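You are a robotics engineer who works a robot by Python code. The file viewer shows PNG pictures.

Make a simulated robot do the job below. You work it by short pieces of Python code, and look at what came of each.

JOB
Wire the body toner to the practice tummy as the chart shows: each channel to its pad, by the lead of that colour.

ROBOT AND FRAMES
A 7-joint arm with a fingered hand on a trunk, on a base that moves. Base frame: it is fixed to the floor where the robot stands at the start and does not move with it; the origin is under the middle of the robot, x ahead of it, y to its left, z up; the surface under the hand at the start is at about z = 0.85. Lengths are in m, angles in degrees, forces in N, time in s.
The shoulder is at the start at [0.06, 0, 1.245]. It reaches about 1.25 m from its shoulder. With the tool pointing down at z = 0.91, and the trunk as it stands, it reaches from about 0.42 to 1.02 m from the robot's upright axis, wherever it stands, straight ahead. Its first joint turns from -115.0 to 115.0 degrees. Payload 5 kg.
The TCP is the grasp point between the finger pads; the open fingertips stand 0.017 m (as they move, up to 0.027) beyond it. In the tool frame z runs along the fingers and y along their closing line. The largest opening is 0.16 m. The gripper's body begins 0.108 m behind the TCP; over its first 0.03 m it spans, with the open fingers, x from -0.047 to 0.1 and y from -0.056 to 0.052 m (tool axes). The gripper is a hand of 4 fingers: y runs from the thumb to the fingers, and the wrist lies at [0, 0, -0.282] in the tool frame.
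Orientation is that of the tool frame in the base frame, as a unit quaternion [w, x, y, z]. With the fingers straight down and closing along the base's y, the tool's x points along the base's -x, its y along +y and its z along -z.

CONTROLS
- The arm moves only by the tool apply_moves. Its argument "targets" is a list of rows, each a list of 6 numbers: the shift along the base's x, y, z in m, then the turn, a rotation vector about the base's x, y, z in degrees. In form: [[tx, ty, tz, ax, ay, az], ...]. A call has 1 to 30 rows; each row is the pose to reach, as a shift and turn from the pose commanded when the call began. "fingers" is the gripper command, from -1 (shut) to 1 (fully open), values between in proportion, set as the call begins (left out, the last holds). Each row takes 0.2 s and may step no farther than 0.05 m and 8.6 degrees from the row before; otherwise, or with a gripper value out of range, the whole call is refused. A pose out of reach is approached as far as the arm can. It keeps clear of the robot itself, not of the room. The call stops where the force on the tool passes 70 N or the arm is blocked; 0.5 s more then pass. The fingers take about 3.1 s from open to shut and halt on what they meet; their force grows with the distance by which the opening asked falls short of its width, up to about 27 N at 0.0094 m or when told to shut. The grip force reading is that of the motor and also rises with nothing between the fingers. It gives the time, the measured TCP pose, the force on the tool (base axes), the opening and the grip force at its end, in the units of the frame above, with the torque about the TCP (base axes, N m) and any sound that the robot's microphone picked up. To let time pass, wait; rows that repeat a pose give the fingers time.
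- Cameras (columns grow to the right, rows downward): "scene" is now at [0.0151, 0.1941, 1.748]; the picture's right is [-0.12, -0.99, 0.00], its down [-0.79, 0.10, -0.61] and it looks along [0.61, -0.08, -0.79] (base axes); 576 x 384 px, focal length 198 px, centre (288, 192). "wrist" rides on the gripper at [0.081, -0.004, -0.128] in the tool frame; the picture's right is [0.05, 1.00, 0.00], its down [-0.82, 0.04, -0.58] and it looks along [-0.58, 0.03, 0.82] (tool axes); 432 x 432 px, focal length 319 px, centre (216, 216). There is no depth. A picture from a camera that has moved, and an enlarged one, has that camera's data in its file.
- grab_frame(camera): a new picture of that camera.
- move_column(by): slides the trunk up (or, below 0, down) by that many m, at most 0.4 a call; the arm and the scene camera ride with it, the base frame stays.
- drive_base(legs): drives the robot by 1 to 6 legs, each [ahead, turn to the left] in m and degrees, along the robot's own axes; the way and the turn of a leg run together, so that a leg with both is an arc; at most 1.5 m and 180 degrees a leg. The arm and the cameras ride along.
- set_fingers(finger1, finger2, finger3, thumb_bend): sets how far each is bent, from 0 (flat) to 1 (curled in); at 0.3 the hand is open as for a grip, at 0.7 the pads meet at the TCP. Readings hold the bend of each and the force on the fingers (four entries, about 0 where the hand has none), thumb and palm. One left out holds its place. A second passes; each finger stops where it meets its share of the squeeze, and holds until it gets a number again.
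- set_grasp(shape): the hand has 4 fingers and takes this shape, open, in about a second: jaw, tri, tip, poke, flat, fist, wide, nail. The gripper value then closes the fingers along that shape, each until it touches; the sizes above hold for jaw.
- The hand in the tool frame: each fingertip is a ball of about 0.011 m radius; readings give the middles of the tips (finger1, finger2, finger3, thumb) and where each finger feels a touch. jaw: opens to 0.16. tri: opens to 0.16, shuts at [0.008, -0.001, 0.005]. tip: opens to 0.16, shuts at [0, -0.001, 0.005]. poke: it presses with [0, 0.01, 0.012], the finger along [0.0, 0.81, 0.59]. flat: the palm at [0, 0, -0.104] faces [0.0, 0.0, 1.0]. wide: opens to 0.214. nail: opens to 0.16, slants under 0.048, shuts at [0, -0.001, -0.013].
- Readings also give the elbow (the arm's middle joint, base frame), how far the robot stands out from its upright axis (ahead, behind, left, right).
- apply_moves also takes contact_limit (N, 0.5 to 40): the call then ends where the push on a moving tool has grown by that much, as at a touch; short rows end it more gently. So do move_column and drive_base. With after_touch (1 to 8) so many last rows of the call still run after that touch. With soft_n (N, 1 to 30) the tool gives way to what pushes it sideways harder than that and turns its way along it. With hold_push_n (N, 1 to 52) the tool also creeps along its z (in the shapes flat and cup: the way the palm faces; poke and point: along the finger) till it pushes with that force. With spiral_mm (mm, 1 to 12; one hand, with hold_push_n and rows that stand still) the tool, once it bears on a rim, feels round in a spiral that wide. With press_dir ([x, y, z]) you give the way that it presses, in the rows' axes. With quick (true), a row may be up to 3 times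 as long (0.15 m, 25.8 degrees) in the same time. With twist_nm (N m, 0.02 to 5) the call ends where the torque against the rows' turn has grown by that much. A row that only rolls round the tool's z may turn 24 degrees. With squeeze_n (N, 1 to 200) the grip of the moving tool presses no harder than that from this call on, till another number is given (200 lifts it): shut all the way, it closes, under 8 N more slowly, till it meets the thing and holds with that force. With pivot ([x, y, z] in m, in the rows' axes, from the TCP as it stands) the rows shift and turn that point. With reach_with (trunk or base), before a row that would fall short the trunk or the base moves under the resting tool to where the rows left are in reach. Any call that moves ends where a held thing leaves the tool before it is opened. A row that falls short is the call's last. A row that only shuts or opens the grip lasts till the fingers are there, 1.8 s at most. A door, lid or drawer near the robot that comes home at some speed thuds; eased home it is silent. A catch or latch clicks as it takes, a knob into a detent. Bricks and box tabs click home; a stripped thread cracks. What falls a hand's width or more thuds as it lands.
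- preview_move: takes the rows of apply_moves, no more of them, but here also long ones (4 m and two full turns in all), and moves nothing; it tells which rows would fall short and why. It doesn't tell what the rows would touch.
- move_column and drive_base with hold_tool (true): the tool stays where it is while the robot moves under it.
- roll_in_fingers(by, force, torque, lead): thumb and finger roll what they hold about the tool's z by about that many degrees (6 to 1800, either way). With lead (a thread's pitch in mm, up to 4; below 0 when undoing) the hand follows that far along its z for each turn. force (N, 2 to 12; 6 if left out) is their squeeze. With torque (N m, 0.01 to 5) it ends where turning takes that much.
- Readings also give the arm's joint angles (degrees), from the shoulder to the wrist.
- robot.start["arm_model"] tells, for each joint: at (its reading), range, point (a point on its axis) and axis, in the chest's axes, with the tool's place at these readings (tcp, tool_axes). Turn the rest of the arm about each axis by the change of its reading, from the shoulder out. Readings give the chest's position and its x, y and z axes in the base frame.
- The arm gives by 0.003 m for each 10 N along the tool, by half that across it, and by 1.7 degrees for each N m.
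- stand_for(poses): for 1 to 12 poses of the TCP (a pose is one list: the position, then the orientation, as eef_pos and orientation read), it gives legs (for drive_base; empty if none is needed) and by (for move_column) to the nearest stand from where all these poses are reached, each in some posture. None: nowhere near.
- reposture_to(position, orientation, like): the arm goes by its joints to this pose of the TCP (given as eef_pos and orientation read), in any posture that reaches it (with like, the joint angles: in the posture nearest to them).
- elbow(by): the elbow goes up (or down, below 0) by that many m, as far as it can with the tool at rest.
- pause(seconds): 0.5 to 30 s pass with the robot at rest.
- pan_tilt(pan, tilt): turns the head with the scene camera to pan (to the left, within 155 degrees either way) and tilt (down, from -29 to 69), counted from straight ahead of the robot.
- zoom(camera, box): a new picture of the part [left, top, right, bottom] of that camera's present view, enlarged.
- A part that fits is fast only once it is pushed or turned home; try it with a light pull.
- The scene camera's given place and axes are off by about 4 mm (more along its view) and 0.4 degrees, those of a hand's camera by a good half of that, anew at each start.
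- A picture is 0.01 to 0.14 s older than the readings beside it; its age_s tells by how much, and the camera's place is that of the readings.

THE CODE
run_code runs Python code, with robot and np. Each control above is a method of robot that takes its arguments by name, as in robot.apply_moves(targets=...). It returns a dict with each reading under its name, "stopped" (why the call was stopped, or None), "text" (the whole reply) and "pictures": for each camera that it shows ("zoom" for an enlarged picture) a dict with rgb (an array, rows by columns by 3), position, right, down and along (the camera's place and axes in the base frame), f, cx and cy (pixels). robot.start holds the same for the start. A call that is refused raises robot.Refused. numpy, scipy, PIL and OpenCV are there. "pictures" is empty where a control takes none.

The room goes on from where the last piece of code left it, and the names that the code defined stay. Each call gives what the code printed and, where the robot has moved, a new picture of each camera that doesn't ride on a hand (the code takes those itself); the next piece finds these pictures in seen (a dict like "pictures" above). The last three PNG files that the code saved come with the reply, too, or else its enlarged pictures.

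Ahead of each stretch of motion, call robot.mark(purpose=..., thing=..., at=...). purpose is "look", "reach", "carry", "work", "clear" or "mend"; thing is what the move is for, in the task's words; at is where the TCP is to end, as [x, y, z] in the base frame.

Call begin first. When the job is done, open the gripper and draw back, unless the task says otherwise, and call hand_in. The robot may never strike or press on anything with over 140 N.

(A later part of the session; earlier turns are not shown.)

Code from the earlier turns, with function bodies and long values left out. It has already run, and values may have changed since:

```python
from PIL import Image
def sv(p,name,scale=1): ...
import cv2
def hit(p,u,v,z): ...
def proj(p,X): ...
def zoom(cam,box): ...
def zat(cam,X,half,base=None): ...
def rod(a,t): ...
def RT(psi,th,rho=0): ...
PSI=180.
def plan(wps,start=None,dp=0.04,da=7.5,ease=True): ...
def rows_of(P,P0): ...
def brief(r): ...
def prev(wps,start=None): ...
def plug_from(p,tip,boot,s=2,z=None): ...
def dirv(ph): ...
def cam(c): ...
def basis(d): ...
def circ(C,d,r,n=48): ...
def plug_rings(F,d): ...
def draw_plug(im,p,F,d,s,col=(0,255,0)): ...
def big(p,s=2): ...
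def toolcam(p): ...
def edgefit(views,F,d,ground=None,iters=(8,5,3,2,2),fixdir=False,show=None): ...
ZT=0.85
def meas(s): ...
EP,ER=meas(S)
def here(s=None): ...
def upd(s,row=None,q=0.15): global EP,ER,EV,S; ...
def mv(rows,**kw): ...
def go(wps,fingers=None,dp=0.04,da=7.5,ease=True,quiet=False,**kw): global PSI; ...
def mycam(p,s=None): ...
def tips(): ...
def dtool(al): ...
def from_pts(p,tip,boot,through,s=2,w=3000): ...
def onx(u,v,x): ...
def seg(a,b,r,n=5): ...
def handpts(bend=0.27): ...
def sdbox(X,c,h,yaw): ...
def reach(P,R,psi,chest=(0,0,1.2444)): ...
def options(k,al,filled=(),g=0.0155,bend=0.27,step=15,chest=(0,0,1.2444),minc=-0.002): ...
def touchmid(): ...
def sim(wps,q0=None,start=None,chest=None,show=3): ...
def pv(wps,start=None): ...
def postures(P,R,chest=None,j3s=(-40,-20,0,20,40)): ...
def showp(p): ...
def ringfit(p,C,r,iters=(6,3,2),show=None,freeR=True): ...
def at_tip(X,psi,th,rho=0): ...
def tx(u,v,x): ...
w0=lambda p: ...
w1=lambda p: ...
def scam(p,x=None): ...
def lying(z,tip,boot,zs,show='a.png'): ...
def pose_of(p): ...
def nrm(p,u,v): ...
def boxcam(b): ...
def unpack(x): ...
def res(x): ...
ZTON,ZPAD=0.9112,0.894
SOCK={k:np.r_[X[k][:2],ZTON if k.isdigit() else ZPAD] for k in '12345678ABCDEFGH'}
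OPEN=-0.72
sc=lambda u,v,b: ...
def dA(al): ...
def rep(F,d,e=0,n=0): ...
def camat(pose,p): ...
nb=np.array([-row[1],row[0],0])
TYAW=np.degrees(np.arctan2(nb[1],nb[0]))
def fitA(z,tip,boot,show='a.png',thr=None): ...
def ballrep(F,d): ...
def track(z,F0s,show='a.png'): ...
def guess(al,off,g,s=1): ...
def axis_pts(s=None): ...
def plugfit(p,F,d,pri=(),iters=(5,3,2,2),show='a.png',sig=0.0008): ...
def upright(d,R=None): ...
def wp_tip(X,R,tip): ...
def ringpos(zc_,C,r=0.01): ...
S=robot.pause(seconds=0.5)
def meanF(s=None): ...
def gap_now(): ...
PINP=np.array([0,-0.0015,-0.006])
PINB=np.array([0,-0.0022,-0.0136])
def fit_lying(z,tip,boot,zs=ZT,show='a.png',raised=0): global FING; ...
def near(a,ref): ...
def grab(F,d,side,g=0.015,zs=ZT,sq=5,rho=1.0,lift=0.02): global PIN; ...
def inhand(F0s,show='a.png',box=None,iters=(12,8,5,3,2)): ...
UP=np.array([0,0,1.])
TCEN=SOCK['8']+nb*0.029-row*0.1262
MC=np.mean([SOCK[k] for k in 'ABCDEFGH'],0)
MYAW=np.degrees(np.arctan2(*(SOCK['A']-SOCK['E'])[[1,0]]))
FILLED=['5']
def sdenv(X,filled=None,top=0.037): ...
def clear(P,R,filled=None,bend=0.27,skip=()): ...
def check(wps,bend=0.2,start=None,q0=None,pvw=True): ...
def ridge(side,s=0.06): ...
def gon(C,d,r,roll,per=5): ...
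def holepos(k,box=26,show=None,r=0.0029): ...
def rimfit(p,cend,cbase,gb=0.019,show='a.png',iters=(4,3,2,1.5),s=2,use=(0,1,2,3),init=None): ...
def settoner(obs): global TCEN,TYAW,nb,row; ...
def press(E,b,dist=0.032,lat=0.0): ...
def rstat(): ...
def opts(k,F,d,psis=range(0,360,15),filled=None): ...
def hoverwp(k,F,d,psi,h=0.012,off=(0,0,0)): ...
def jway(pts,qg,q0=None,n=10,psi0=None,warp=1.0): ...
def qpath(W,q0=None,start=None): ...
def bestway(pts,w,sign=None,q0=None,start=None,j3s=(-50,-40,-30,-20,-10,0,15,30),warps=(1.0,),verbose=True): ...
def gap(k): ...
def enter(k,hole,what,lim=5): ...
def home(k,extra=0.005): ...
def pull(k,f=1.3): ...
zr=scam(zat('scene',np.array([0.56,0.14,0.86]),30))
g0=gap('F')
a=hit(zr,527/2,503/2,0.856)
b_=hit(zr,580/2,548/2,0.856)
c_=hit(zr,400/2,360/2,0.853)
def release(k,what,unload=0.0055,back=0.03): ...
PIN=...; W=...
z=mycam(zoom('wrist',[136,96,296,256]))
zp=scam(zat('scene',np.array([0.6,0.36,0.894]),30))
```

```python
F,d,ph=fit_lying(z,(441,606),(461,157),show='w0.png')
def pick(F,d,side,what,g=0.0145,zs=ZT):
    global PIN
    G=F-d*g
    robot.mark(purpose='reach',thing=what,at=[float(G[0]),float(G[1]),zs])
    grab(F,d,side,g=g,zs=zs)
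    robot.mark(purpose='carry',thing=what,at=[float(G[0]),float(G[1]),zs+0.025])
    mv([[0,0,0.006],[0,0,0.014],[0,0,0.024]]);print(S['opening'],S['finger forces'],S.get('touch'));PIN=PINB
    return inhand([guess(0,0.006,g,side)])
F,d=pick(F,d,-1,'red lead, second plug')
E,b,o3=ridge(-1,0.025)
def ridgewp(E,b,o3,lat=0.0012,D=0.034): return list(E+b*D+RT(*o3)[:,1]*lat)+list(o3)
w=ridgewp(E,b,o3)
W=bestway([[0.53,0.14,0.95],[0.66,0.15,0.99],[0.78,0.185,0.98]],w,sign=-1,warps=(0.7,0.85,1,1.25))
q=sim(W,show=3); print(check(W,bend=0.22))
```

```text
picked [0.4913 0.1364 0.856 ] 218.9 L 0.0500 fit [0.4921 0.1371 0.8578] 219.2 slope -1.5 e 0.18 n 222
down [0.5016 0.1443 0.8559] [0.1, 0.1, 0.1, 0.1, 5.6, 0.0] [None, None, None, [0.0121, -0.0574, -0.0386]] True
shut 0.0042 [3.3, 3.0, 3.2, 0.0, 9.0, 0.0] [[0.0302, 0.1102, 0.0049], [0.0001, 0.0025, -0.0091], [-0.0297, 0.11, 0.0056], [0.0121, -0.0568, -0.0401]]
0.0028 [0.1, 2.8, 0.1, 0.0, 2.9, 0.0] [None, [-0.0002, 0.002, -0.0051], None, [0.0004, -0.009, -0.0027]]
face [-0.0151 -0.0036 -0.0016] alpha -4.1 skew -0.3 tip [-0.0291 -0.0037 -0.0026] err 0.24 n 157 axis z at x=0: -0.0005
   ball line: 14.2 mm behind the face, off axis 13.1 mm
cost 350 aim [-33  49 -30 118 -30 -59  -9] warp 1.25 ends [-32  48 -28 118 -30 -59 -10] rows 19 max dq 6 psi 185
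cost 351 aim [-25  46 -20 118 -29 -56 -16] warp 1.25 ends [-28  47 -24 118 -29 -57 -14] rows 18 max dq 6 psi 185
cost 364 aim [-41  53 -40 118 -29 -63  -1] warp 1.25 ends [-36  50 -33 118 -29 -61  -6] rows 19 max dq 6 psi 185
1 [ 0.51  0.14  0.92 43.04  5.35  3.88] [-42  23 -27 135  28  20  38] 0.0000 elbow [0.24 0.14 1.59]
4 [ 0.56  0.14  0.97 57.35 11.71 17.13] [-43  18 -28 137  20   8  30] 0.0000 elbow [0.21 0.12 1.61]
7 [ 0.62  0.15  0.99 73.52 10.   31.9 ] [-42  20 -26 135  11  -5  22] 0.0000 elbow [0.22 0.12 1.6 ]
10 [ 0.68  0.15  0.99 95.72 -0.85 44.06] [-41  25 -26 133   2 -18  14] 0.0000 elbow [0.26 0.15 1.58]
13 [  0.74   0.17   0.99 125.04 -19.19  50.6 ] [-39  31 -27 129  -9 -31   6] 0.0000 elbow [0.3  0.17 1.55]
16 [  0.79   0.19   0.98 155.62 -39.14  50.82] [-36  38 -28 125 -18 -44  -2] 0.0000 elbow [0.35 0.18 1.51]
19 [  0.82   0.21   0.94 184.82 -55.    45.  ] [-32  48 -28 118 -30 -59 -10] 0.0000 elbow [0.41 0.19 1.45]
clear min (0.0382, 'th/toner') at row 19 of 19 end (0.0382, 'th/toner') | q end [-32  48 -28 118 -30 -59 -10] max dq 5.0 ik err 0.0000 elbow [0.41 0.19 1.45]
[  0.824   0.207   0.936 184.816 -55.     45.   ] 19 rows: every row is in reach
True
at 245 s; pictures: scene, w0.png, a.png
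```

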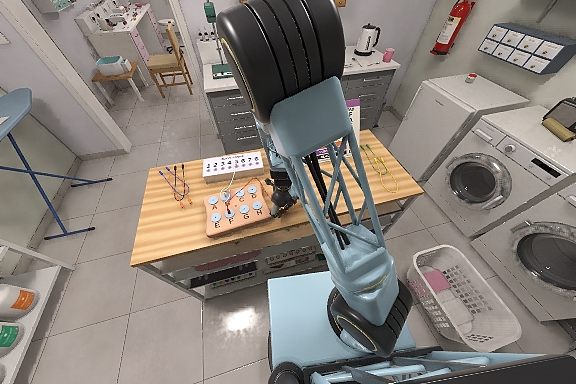

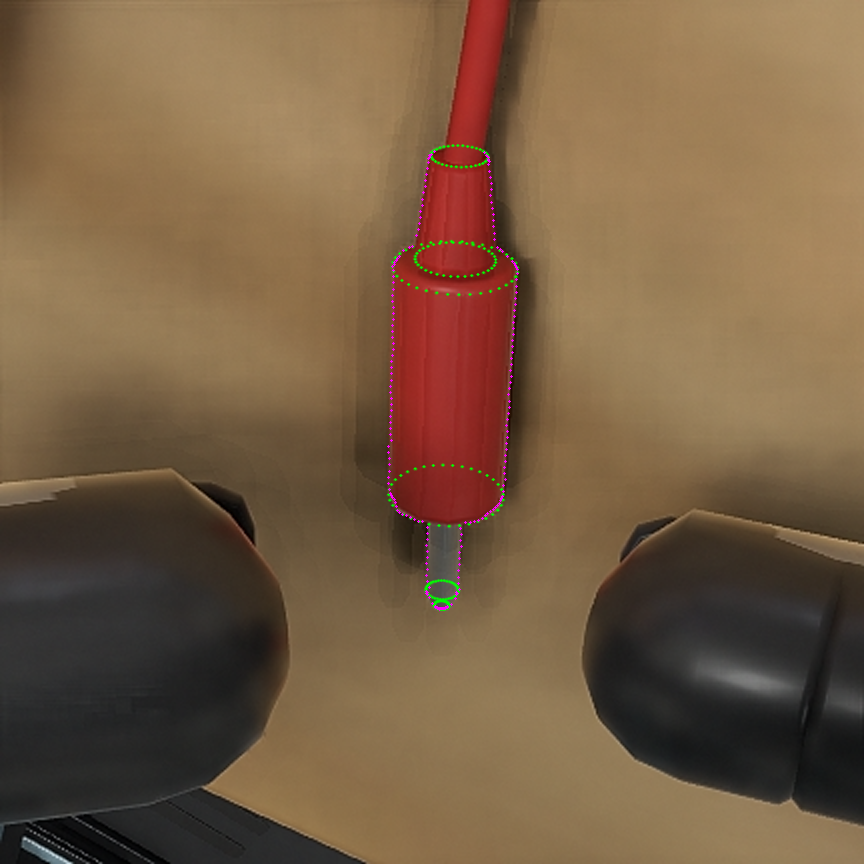

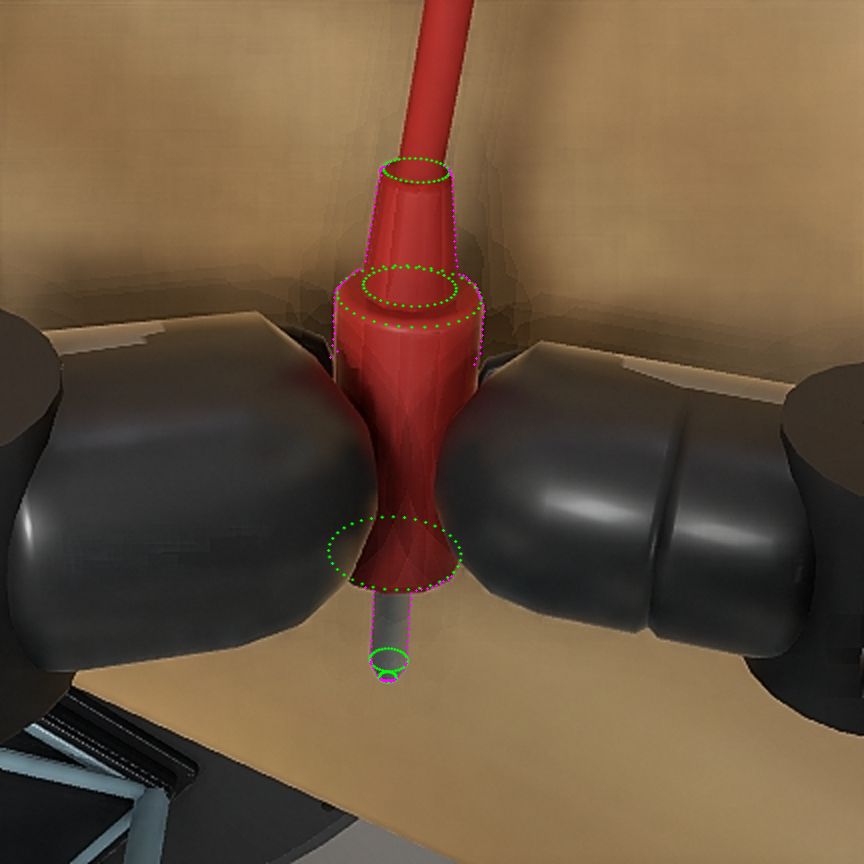

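```python
PIN=PINP;h=here();y=ER[:,1].copy();y[2]=0
P=h[:3]+y*0.03
robot.mark(purpose='mend',thing='red lead, second plug',at=[float(P[0]),float(P[1]),0.85])
go([[P[0],P[1],0.868,h[3],0,1.5]],dp=0.012,quiet=True)
mv([[0,0,-0.002*k] for k in range(1,9)],contact_limit=6,fingers=-1,squeeze_n=3);print(here(),S['wrist_force'],S['finger forces'],S.get('touch'),S['stopped'])
mv([[0,0,0]]*4,hold_push_n=5,press_dir=[0,0,-1]);print(here(),S['wrist_force'],S['finger forces'],S.get('touch'),S['opening'])
PIN=PINB;F,d=inhand([guess(0,0.006,0.0145,-1),guess(0,0.010,0.0145,-1)])
```

```text
[ 0.5219  0.1232  0.8593 39.4128 -0.0117  1.2259] [-1.1, 0.7, 1.6] [1.2, 2.9, 0.7, 0.0, 3.3, 0.0] [[0.0298, 0.1111, 0.0059], [-0.0004, 0.0025, -0.0047], [-0.0298, 0.1104, 0.0062], [-0.0004, -0.0095, -0.004]] stopped in row 6: the force on the tool changed by as much as was asked; the commanded pose now lies on the row's line, as far along as the tool got
[ 0.522   0.1233  0.8587 39.4635  0.0334  1.3759] [0.1, -1.1, 4.0] [1.5, 3.5, 0.8, 0.0, 4.0, 0.0] [[0.0301, 0.1104, 0.0043], [-0.0008, 0.0023, -0.0047], [-0.0301, 0.1104, 0.005], [-0.001, -0.0087, -0.0041]] 0.0033
face [-0.0149 -0.0037 -0.0016] alpha -1.6 skew -0.2 tip [-0.0289 -0.0038 -0.0019] err 0.23 n 155 axis z at x=0: -0.0011
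   ball line: 14.6 mm behind the face, off axis 12.4 mm
at 249 s; pictures: scene, a.png
```

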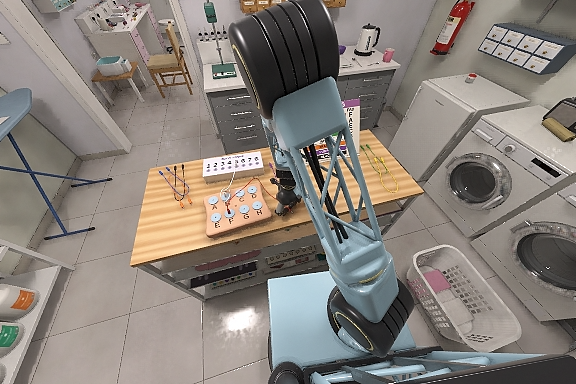

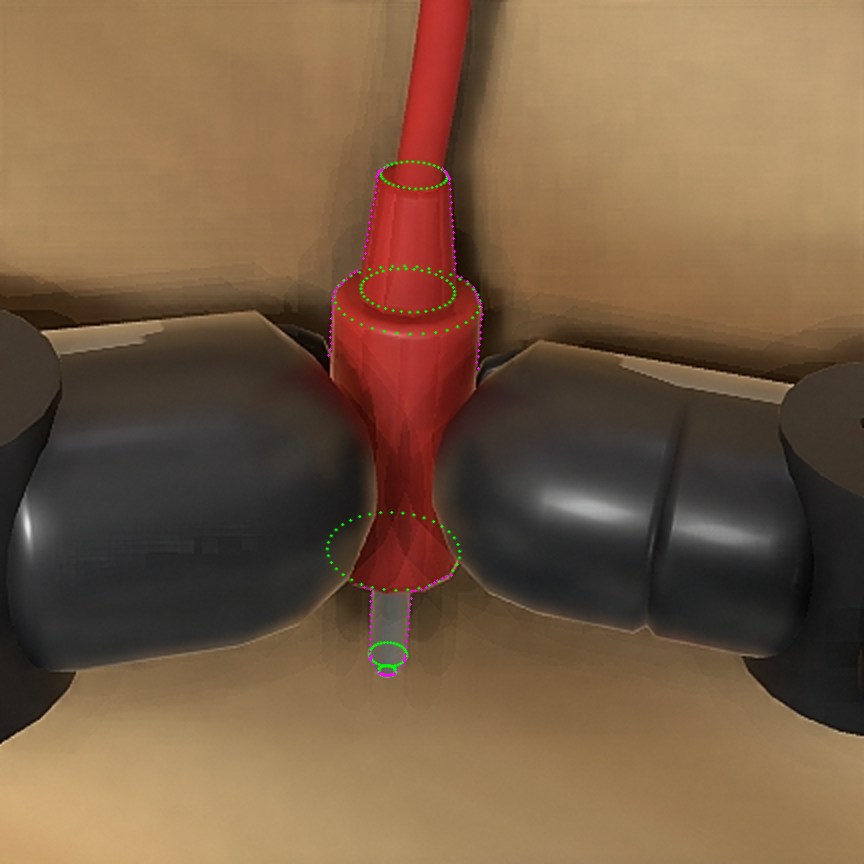

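```python
PIN=PINP
mv([[0,0,0.001]],fingers=OPEN);upd(S)
z=mycam(zoom('wrist',[136,126,296,286])); sv(z,'w0.png',2); print(here(),S['wrist_force'])
```

```text
[ 0.5221  0.123   0.8591 39.2998 -0.0116  1.2756] [0.1, 0.5, 1.9]
at 250 s; pictures: scene, w0.png
```

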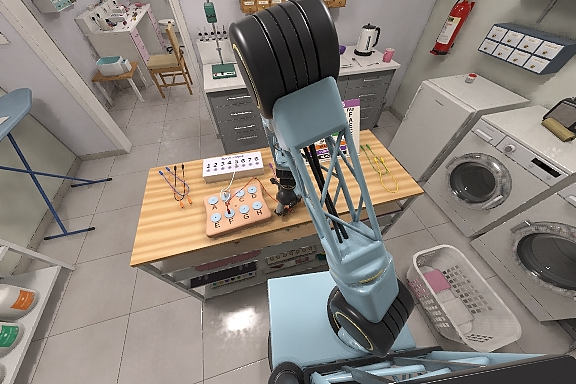

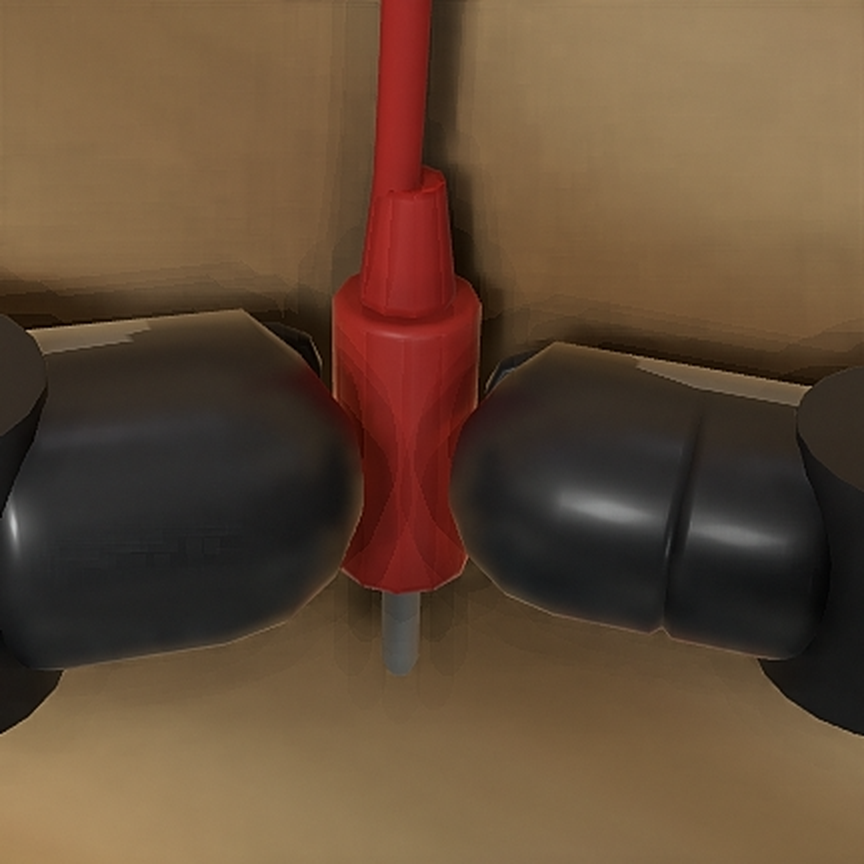

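```python
r=robot.grab_frame(camera='wrist'); print({k:r.get(k) for k in ('opening','bend','finger forces','wrist_force','clock')})
z=mycam(zoom('wrist',[136,126,296,286])); sv(z,'w0.png',2); print(S['opening'],S['bend'])
```

```text
{'opening': None, 'bend': None, 'finger forces': None, 'wrist_force': None, 'clock': None}
0.0042 [0.13, 0.74, 0.14, 0.58]
at 250 s; pictures: w0.png
```

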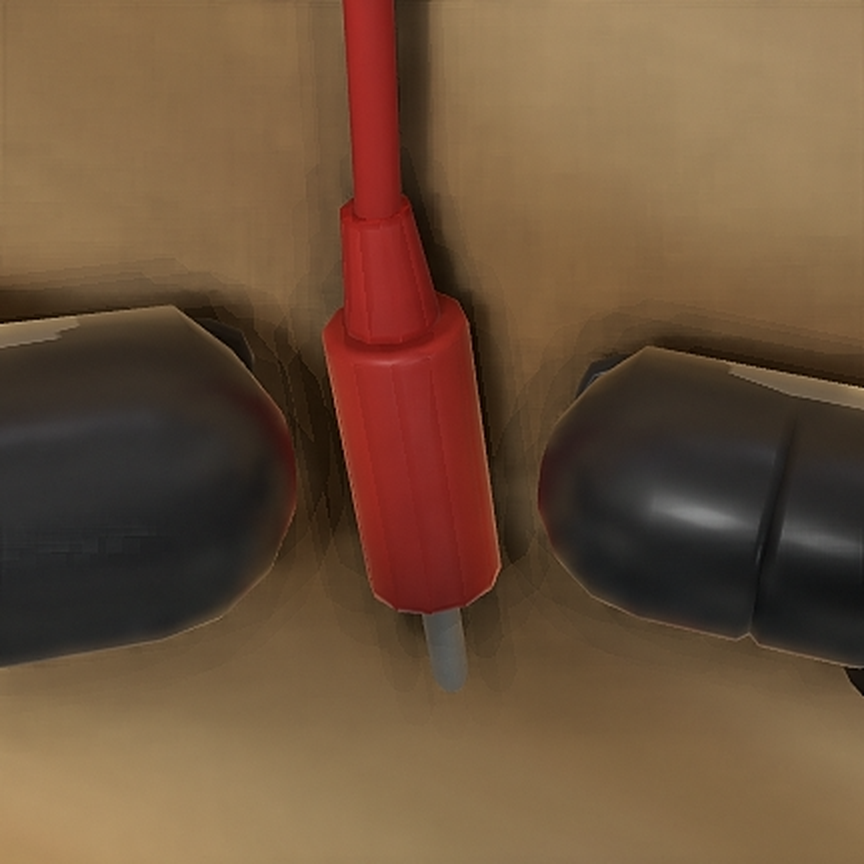

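```python
upd(robot.pause(seconds=0.5));print(here(),S['opening'],S['bend'],S['wrist_force'])
z=mycam(zoom('wrist',[136,126,296,286]))
F,d,ph=fit_lying(z,(452,692),(376,208),show='w0.png')
```

```text
[ 0.5222  0.1229  0.8587 39.3884 -0.0346  0.9133] 0.0221 [0.02, 0.7, 0.02, 0.55] [-0.1, 0.0, 0.7]
picked [0.5107 0.1116 0.856 ] 229.5 L 0.0503 fit [0.5118 0.1126 0.8577] 229.7 slope -1.1 e 0.20 n 233
at 250 s; pictures: scene, w0.png
```

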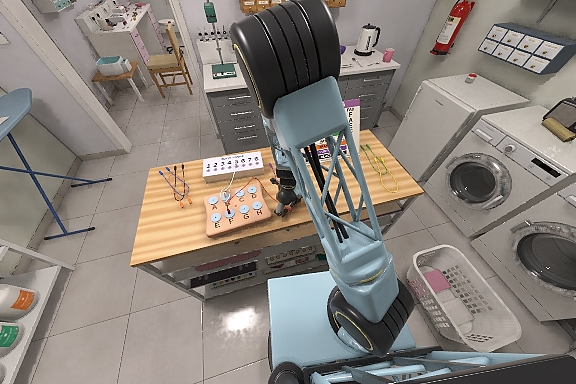

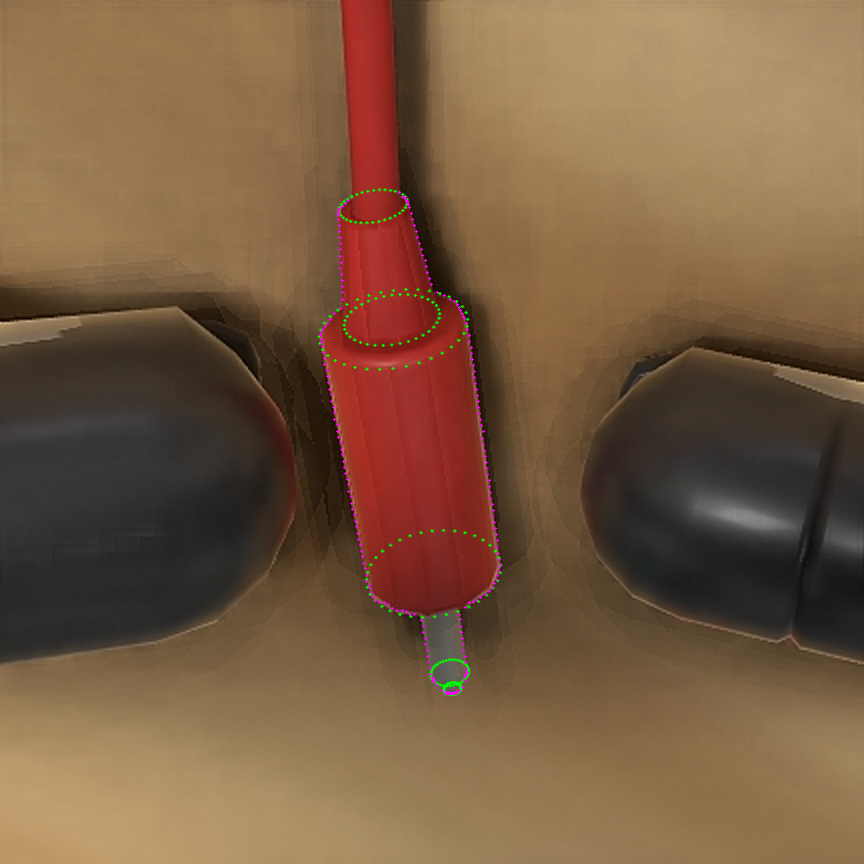

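```python
def sdenv(X,filled=None,top=0.037):
    filled=FILLED if filled is None else filled
    D={'table':sdbox(X,np.array([0.71,0.15,0.45]),np.array([0.28,0.71,0.4]),8.3),
       'toner':sdbox(X,np.r_[TCEN[:2],0.85],np.array([0.065,0.156,ZTON-0.85]),TYAW),
       'tummy':sdbox(X,np.r_[(MC-dirv(MYAW)*0.017)[:2],0.85],np.array([0.105,0.152,0.04]),MYAW)}
    Q=(X-[0.918,-0.127,0.85])@rod(UP,np.radians(7.3))
    D['chart']=np.maximum(np.abs(Q[:,1])-0.212,np.abs(Q[:,0])*0.953+Q[:,2]*0.302-0.092)
    for k in filled:
        s=SOCK[k];D['plug'+k]=np.hypot(np.linalg.norm(X[:,:2]-s[:2],axis=1),np.maximum(X[:,2]-s[2]-top+0.004,0))-0.006
    return D
def pickclear(F,d,side,g=0.0145):
    G=F-d*g;psi=np.degrees(np.arctan2(d[1],d[0]))+(0 if side>0 else 180);R=RT(psi,0,1)
    return [clear(np.array([G[0],G[1],0.855])-R@PINP,R,None,bd,skip=('table',)) for bd in (0.02,0.22)]
print(pickclear(F,d,-1))
G=F-d*0.0145;PIN=PINP
go([[G[0],G[1],0.8595,near(ph+180,PSI),0,1]],dp=0.012,quiet=True)
mv([[0,0,-0.002*k] for k in range(1,7)],contact_limit=2.5);print('down',here()[:3],S['finger forces'],S.get('touch'),bool(S['stopped']))
mv([[0,0,0]]*2,fingers=-1,squeeze_n=5,hold_push_n=2.5,press_dir=[0,0,-1]);print('shut',S['opening'],S['finger forces'],S.get('touch'),here()[:3])
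robot.mark(purpose='carry',thing='red lead, second plug',at=[float(G[0]),float(G[1]),0.875])
mv([[0,0,0.006],[0,0,0.014],[0,0,0.024]]);print(S['opening'],S['finger forces'],S.get('touch'));PIN=PINB
F,d=inhand([guess(0,0.006,0.0145,-1)])
```

```text
[(0.0212, 'th/tummy'), (0.0212, 'th/tummy')]
down [0.5214 0.124  0.8557] [0.0, 0.0, 0.1, 0.0, 1.2, 0.0] [None, None, None, [-0.0004, -0.0245, -0.0007]] True
shut 0.0059 [1.9, 3.5, 2.1, 0.0, 3.7, 0.1] [[0.0297, 0.1152, 0.0031], [0.0003, 0.0035, -0.0092], [-0.0301, 0.1146, 0.0027], [0.0002, -0.008, -0.0099]] [0.5217 0.123  0.856 ]
0.0057 [0.0, 3.5, 0.0, 0.0, 3.7, 0.1] [None, [0.0002, 0.0032, -0.0096], None, [-0.0003, -0.0073, -0.0101]]
face [-0.0149 -0.0026 -0.0084] alpha 0.0 skew 0.3 tip [-0.0289 -0.0025 -0.0084] err 0.22 n 166 axis z at x=0: -0.0085
   ball line: 14.8 mm behind the face, off axis 5.1 mm
at 256 s; pictures: scene, a.png
```

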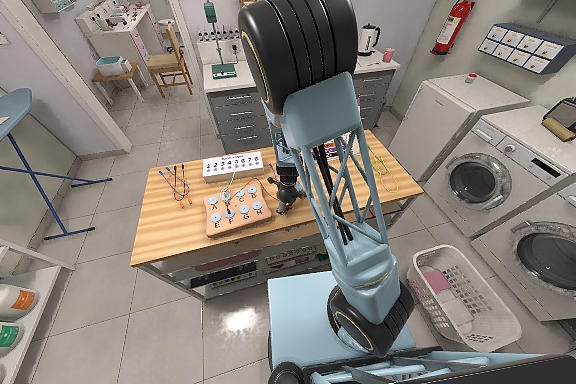

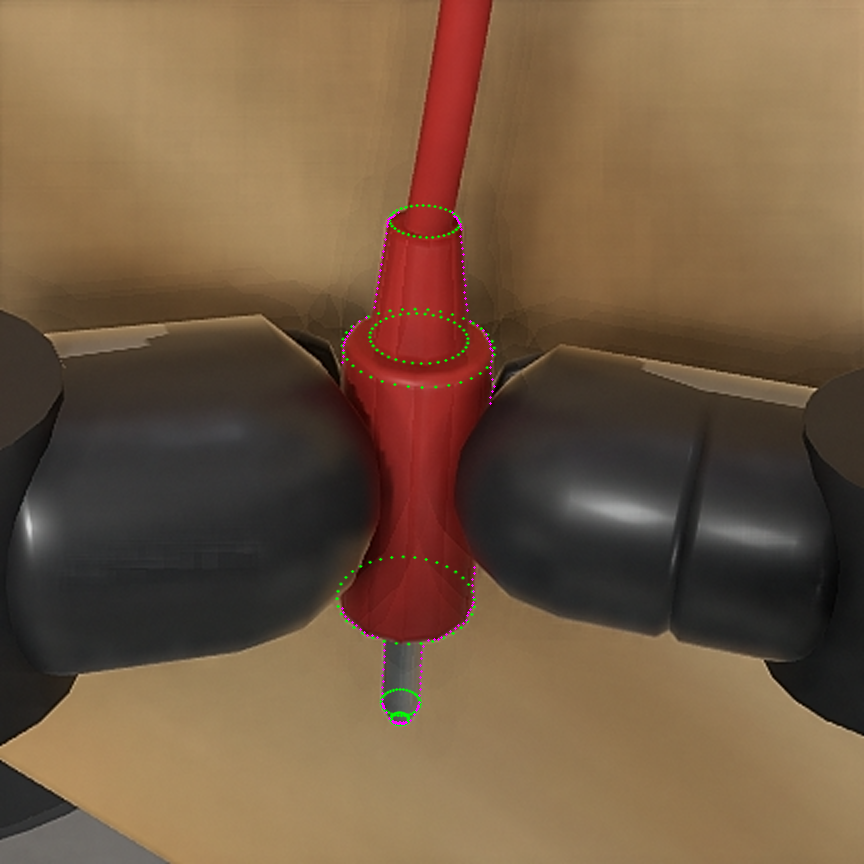

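```python
w=ridgewp(E,b,o3)
W=bestway([[0.55,0.13,0.95],[0.66,0.15,0.99],[0.78,0.185,0.98]],w,sign=-1,warps=(0.85,1,1.25))
if check(W,bend=0.22):
    robot.mark(purpose='carry',thing='red lead, second plug',at=[float(v) for v in w[:3]])
    go(W);print(S['finger forces'])
    F,d=inhand([(F,d)],show=None)
    zz=mycam(zoom('wrist',[146,106,286,246]));im=big(zz)
    for t in np.linspace(-0.05,0.06,12):
        u=proj(zz,E+nb*t)*2; cv2.circle(im,(int(u[0]),int(u[1])),2,(0,255,0),-1)
    Image.fromarray(im).save('w0.png')
    zp=scam(zat('scene',np.array([0.6,0.36,0.894]),30)); im=big(zp)
    for k in SOCK:
        u=proj(zp,SOCK[k])*2; cv2.drawMarker(im,(int(u[0]),int(u[1])),(0,255,0),0,10)
    Image.fromarray(im).save('s0.png')
```

```text
cost 330 aim [-33  49 -30 118 -30 -59  -9] warp 1.25 ends [-30  47 -26 118 -30 -58 -12] rows 17 max dq 5 psi 185
cost 331 aim [-25  46 -20 118 -29 -56 -16] warp 1.25 ends [-26  46 -21 118 -29 -56 -16] rows 17 max dq 6 psi 185
cost 339 aim [-17  44 -10 118 -29 -53 -23] warp 1.25 ends [-22  45 -16 118 -29 -55 -19] rows 17 max dq 6 psi 185
clear min (0.0382, 'th/toner') at row 17 of 17 end (0.0382, 'th/toner') | q end [-30  47 -26 118 -30 -58 -12] max dq 5.0 ik err 0.0000 elbow [0.41 0.18 1.45]
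[  0.824   0.207   0.936 184.816 -55.     45.   ] 17 rows: every row is in reach
t=259.8 pinch [0.8233 0.2069 0.9354] ang [184.7 -54.9  44.8] F [-0.4, 0.7, 0.3] open 0.0056 grip 5.1 q [-30  48 -26 118 -30 -58 -12] stopped: None
   > touch: [-, [-0.0002, 0.0025, -0.0092], -, [-0.0002, -0.0075, -0.0096]]
[0.0, 3.6, 0.1, 0.0, 3.6, 0.0]
face [-0.0157 -0.0027 -0.0067] alpha 0.8 skew -0.6 tip [-0.0297 -0.0029 -0.0065] err 0.31 n 168 axis z at x=0: -0.0070
   ball line: 15.9 mm behind the face, off axis 6.6 mm
at 261 s; pictures: scene, w0.png, s0.png
```

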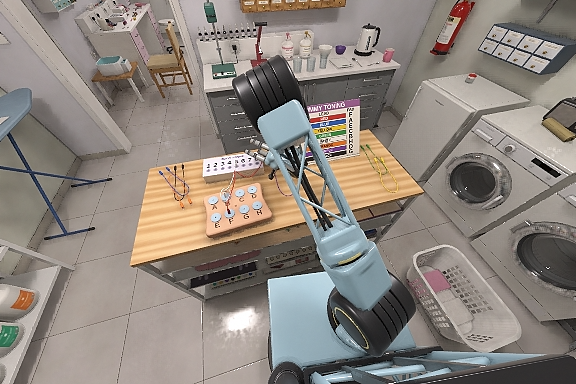

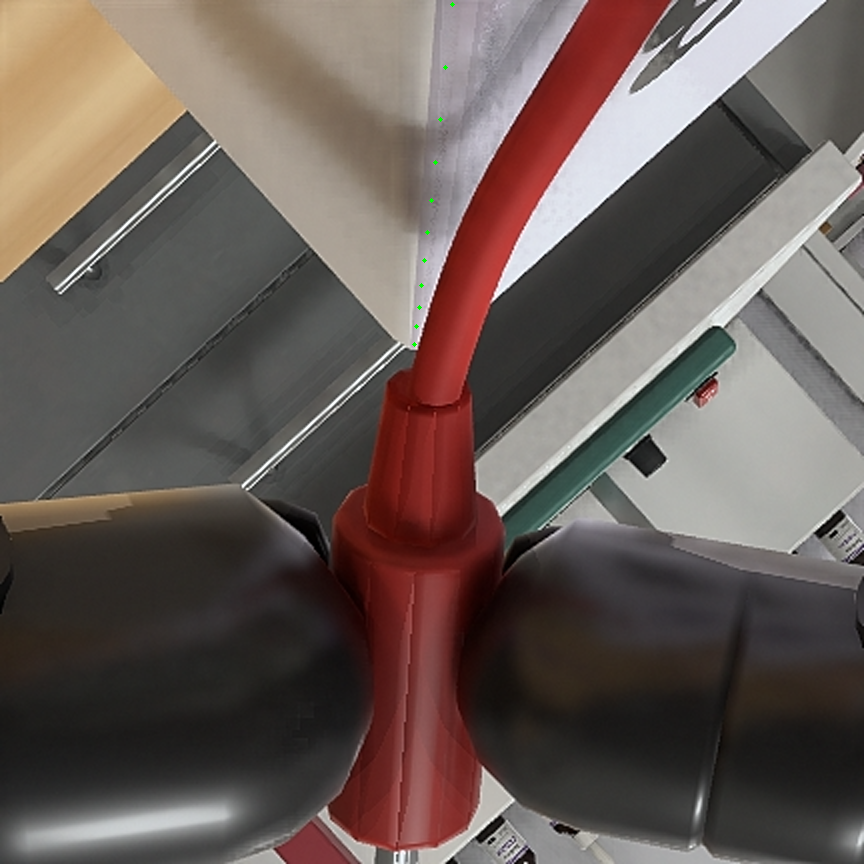

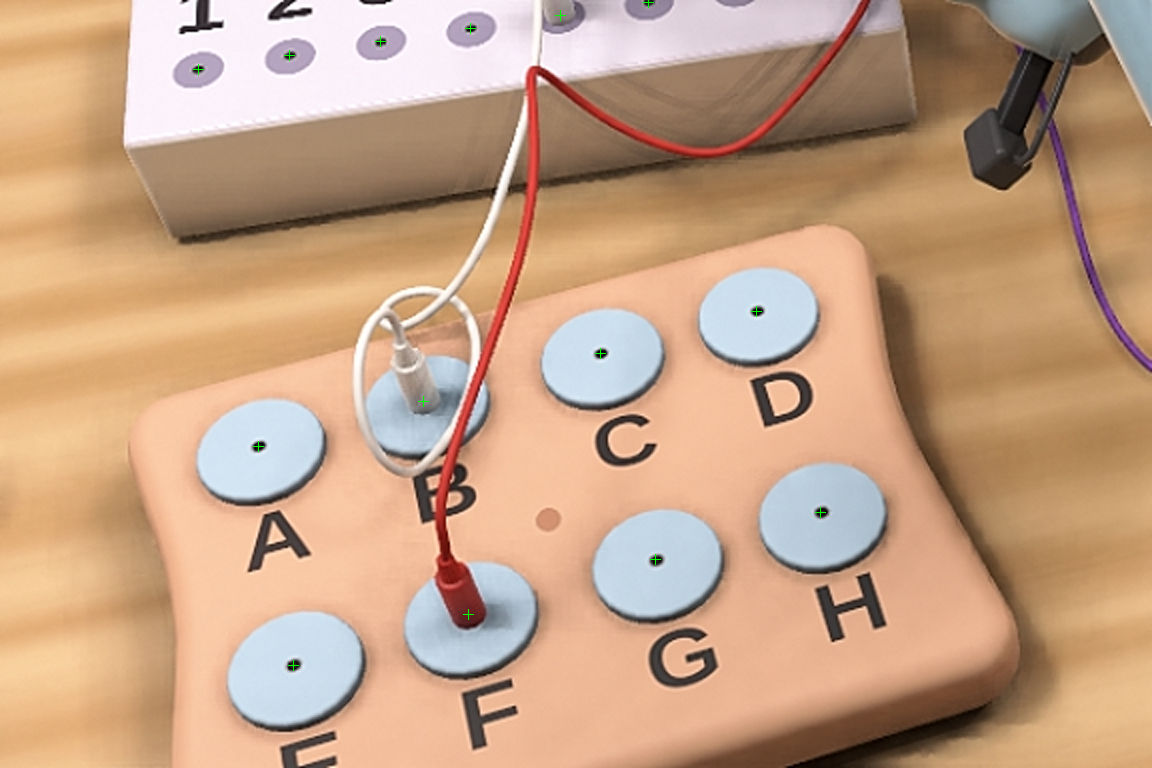

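```python
robot.mark(purpose='work',thing='red lead, second plug',at=[float(v) for v in E+b*0.006])
def press1(lat=0.0,to=0.013):
    y=ER[:,1];D=(here()[:3]-E)@b-to;l=lat-(here()[:3]-E)@y
    mv([list(-b*D*f+y*l*min(1,f*2)) for f in (0.2,0.45,0.62,0.76,0.88,1,1)],fingers=-1,squeeze_n=4);upd(S);rstat()
press1(0.0005)
zz=zoom('wrist',[176,166,256,246]); sv(zz,'w0.png',2)
```

```text
force b 4.2 y -0.1 lateral 0.0006 from E 0.0145 [None, [0.0014, 0.0036, -0.0064], None, [0.0022, -0.008, -0.0057]] 0.0051 [0.0, 4.8, 0.0, 0.1, 3.9, 0.0]
at 262 s; pictures: scene, w0.png
```

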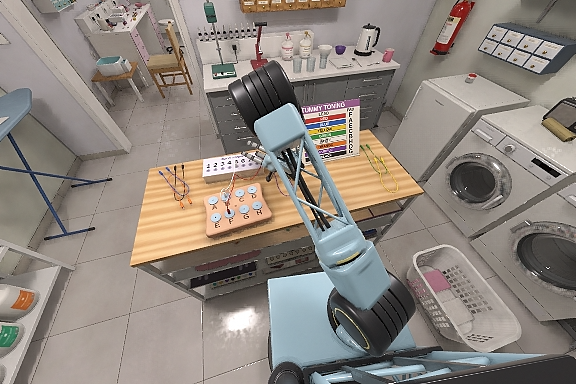

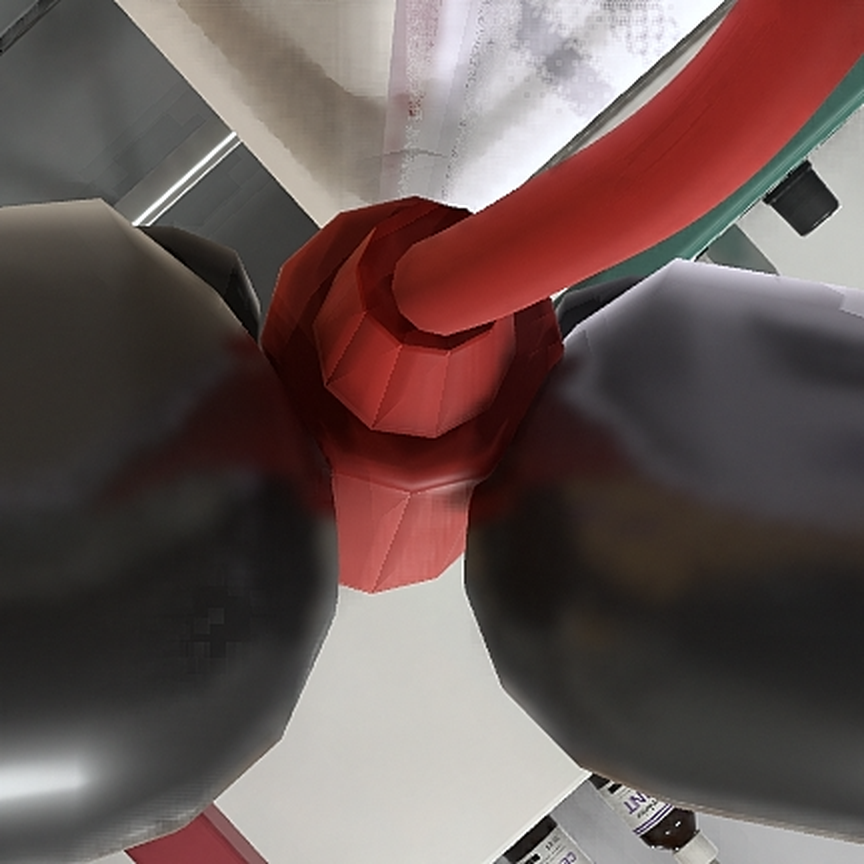

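```python
def press2(D=0.011,l=0.0007):
    y=ER[:,1]
    mv([list(-b*D*f+y*l*f) for f in (0.2,0.4,0.55,0.7,0.85,1,1,1)],fingers=-1,squeeze_n=2.5);upd(S);rstat()
def backoff():
    mv([list(b*t) for t in (0.001,0.003,0.006,0.010,0.016,0.024)],fingers=-1,squeeze_n=20);upd(S);rstat()
press2()
if (here()[:3]-E)@b<0.0088: backoff()
zz=zoom('wrist',[176,166,256,246]); sv(zz,'w0.png',2)
```

```text
force b 14.1 y 1.7 lateral 0.0019 from E 0.0076 [None, [0.001, 0.0074, -0.0113], None, [0.0072, -0.0085, -0.0024]] 0.0073 [0.0, 7.5, 0.0, 0.0, 10.4, 0.0]
force b 0.3 y 0.6 lateral -0.0001 from E 0.0257 [None, [0.0005, 0.0045, -0.0111], None, [0.0005, -0.0068, -0.0125]] 0.005 [0.0, 9.4, 0.0, 0.0, 9.5, 0.0]
at 266 s; pictures: scene, w0.png
```

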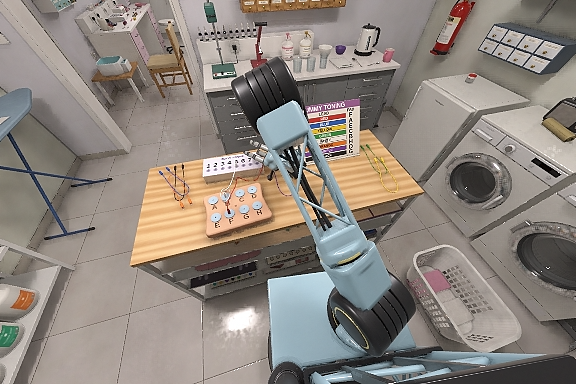

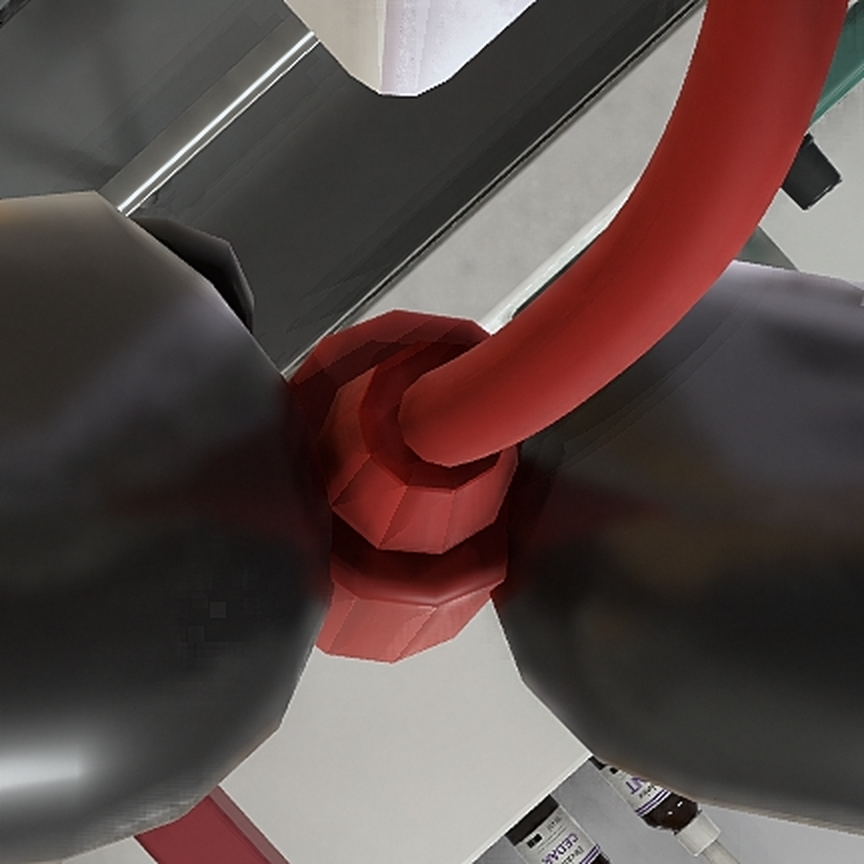

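```python
F,d=rimfit(toolcam(zz),(435,414),(420,455),gb=0.020,iters=(3,2,1.5,1.5))
opts('1',F,d)
for psi in (300,315,325): showp(hoverwp('1',F,d,psi,0.014))
```

```text
score 57 radii [0.0028 0.004  0.0059 0.0059]
face [-0.0134 -0.0029  0.0066] alpha 47.6 skew -2.2 tip [-0.0228 -0.0034  0.0169] err 0.00 n 0 axis z at x=0: -0.0081
   ball line: 24.0 mm behind the face, off axis 3.7 mm
   world dir [ 0.9974 -0.0348  0.0624]
1 135:1(f3/toner) 150:14(f3/toner) 165:20(th/toner) 180:20(th/toner) 195:20(th/toner) 210:20(th/toner) 225:20(th/toner) 240:20(th/toner) 255:20(th/toner) 270:20(th/toner) 285:20(th/toner) 300:20(th/toner) 315:22(th/toner) 330:20(f3/toner) 345:0(f3/toner)
[  0.77   0.51   0.96 300.    42.41   2.18]
    [ -61   72  -40   46   -3   80 -168] ok
    [-61  72 -40  46 177 -80  12] LIMIT
    [ -54   68  -20   46  -22   82 -160] ok
    [-54  68 -20  46 158 -82  20] ok
    [ -47   67    0   46  -40   86 -154] ok
    [-47  67   0  46 140 -86  26] ok
    [ -40   68   20   46  -57   91 -149] ok
    [-40  68  20  46 123 -91  31] ok
    [ -33   72   40   46  -74   98 -146] ok
    [-33  72  40  46 106 -98  34] ok
[  0.77   0.51   0.96 315.    42.41   2.18]
    [ -66   65  -40   61   -7   63 -176] LIMIT
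    [-66  65 -40  61 173 -63   4] LIMIT
    [ -57   61  -20   61  -28   66 -166] ok
    [-57  61 -20  61 152 -66  14] ok
    [ -48   59    0   61  -45   71 -158] ok
    [-48  59   0  61 135 -71  22] ok
    [ -38   61   20   61  -62   79 -153] ok
    [-38  61  20  61 118 -79  27] ok
    [-29  65  40  61 102 -88  31] ok
    [ -29   65   40   61  -78   88 -149] ok
[  0.77   0.51   0.96 325.    42.41   2.18]
    [-68  62 -40  69 -10  52 178] LIMIT
    [-68  62 -40  69 170 -52  -2] LIMIT
    [ -59   57  -20   69  -32   56 -170] ok
    [-59  57 -20  69 148 -56  10] ok
    [ -48   55    0   69  -50   62 -161] ok
    [-48  55   0  69 130 -62  19] ok
    [ -37   57   20   69  -65   70 -155] ok
    [-37  57  20  69 115 -70  25] ok
    [-27  62  40  69  99 -80  28] ok
    [ -27   62   40   69  -81   80 -152] ok
at 266 s; pictures: a.png
```

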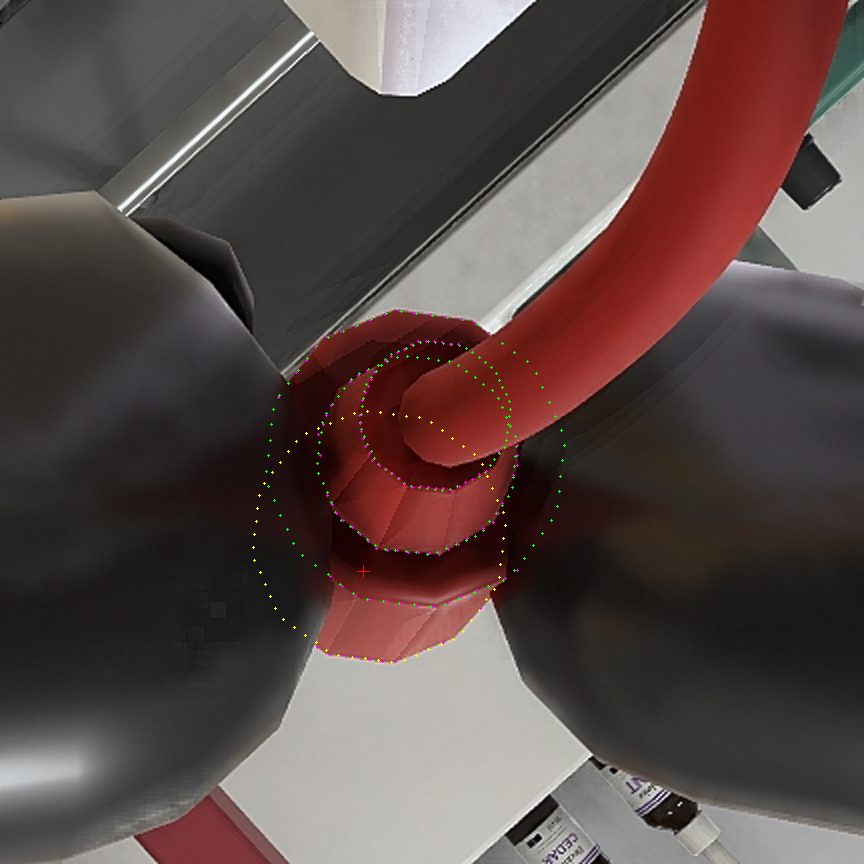

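```python
w=hoverwp('1',F,d,310,0.014)
W=bestway([[0.775,0.215,1.0],[0.70,0.31,1.06],[0.73,0.46,1.03],[0.765,0.505,0.985]],w,sign=1,warps=(0.7,0.85,1,1.25),j3s=(-40,-30,-20,-10,0,15))
q=sim(W,show=2); print(check(W,bend=0.28))
```

```text
cost 833 aim [ -61   65  -30   56  -16   69 -169] warp 1.25 ends [ -42   62   12   56  -53   80 -153] rows 25 max dq 11 psi 310
cost 852 aim [ -61   65  -30   56  -16   69 -169] warp 1 ends [ -41   62   14   56  -55   80 -153] rows 25 max dq 14 psi 310
cost 853 aim [ -61   65  -30   56  -16   69 -169] warp 0.85 ends [ -41   62   15   56  -56   81 -152] rows 25 max dq 14 psi 310
1 [  0.8    0.21   0.96 185.83 -55.62  38.73] [-34  43 -28 122 -28 -53 -17] 0.0000 elbow [0.38 0.19 1.48]
3 [  0.77   0.22   1.01 189.33 -55.19  24.31] [-43  35 -34 126 -30 -43 -28] 0.0000 elbow [0.31 0.2  1.53]
5 [  0.74   0.24   1.03 195.54 -52.95  11.27] [-51  30 -39 127 -32 -32 -37] 0.0000 elbow [0.26 0.2  1.56]
7 [  0.71   0.28   1.05 203.68 -49.34  -0.47] [-59  26 -41 127 -37 -22 -45] 0.0000 elbow [0.22 0.2  1.58]
9 [  0.7    0.31   1.06 212.61 -43.75 -11.52] [-61  25 -40 123 -45 -12 -49] 0.0000 elbow [0.2  0.2  1.58]
11 [  0.7    0.34   1.06 223.2  -35.75 -21.27] [-54  24 -27 118 -57   0 -50] 0.0000 elbow [0.22 0.18 1.58]
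13 [  0.71   0.37   1.05 236.06 -24.91 -28.9 ] [-41  25  -7 112 -57  15 -64] 0.0001 elbow [0.25 0.16 1.58]
15 [  0.71   0.4    1.05 251.37 -11.31 -33.28] [-37  29   2 106 -54  27 -81] 0.0000 elbow [0.28 0.17 1.56]
17 [  0.72   0.43   1.04 267.73   3.74 -33.52] [-37  34   6  98 -52  38 -95] 0.0000 elbow [0.31 0.19 1.53]
19 [  0.73   0.46   1.03 282.9   18.05 -29.55] [ -38   39    9   89  -52   49 -109] 0.0000 elbow [0.33 0.22 1.5 ]
21 [  0.75   0.48   1.01 294.99  29.76 -21.69] [ -40   46   11   79  -52   60 -123] 0.0000 elbow [0.36 0.25 1.46]
23 [  0.76   0.5    0.99 303.93  37.72 -10.77] [ -41   54   11   68  -53   70 -138] 0.0000 elbow [0.38 0.28 1.4 ]
25 [  0.77   0.51   0.96 310.    42.41   2.18] [ -42   62   12   56  -53   80 -153] 0.0000 elbow [0.4  0.32 1.34]
clear min (0.045, 'f3/toner') at row 25 of 25 end (0.045, 'f3/toner') | q end [ -42   62   12   56  -53   80 -153] max dq 11.0 ik err 0.0001 elbow [0.4  0.32 1.34]
[  0.771   0.512   0.963 310.     42.413   2.175] 25 rows: every row is in reach
True
at 266 s; pictures: scene
```

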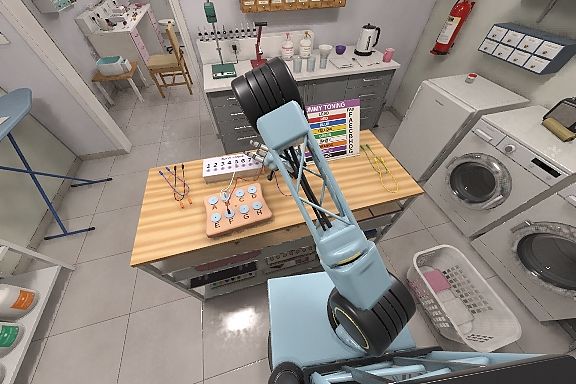

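```python
robot.mark(purpose='carry',thing='red lead plug to channel 1',at=[float(v) for v in w[:3]])
go(W); print(S['finger forces'])
zz=zoom('wrist',[176,166,256,246]); F,d=rimfit(toolcam(zz),None,None,gb=0.023,init=(F,d),iters=(3,2,1.5,1.5))
def marks(keys,name='w0.png',box=None):
    p=mycam(cam('wrist') if box is None else zoom('wrist',box)); im=big(p)
    for k in keys:
        u=proj(p,SOCK[k])*2
        if np.abs(u).max()<3000: cv2.drawMarker(im,(int(u[0]),int(u[1])),(0,255,0),0,10)
    Image.fromarray(im).save(name);return p
p=marks('1234')
zp=scam(zat('scene',np.array([0.66,0.42,0.9]),34)); sv(zp,'s0.png',2)
```

```text
t=272.3 pinch [0.7707 0.5122 0.9642] ang [309.8  42.3   2.2] F [-0.6, 0.9, -0.2] open 0.0042 grip 9.3 q [ -43   62   11   56  -52   80 -154] stopped: None
   > touch: [-, [0.0014, 0.0038, -0.011], -, [0.0024, -0.0069, -0.0107]]
[0.0, 9.1, 0.1, 0.1, 8.8, 0.0]
score 18 radii [0.0027 0.0039 0.006  0.006 ]
face [-0.0132 -0.003   0.0057] alpha 46.9 skew -2.1 tip [-0.0228 -0.0035  0.016 ] err 0.00 n 0 axis z at x=0: -0.0084
   ball line: 23.3 mm behind the face, off axis 3.5 mm
   world dir [-0.0104  0.0076 -0.9999]
at 272 s; pictures: scene, a.png, w0.png, s0.png
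```

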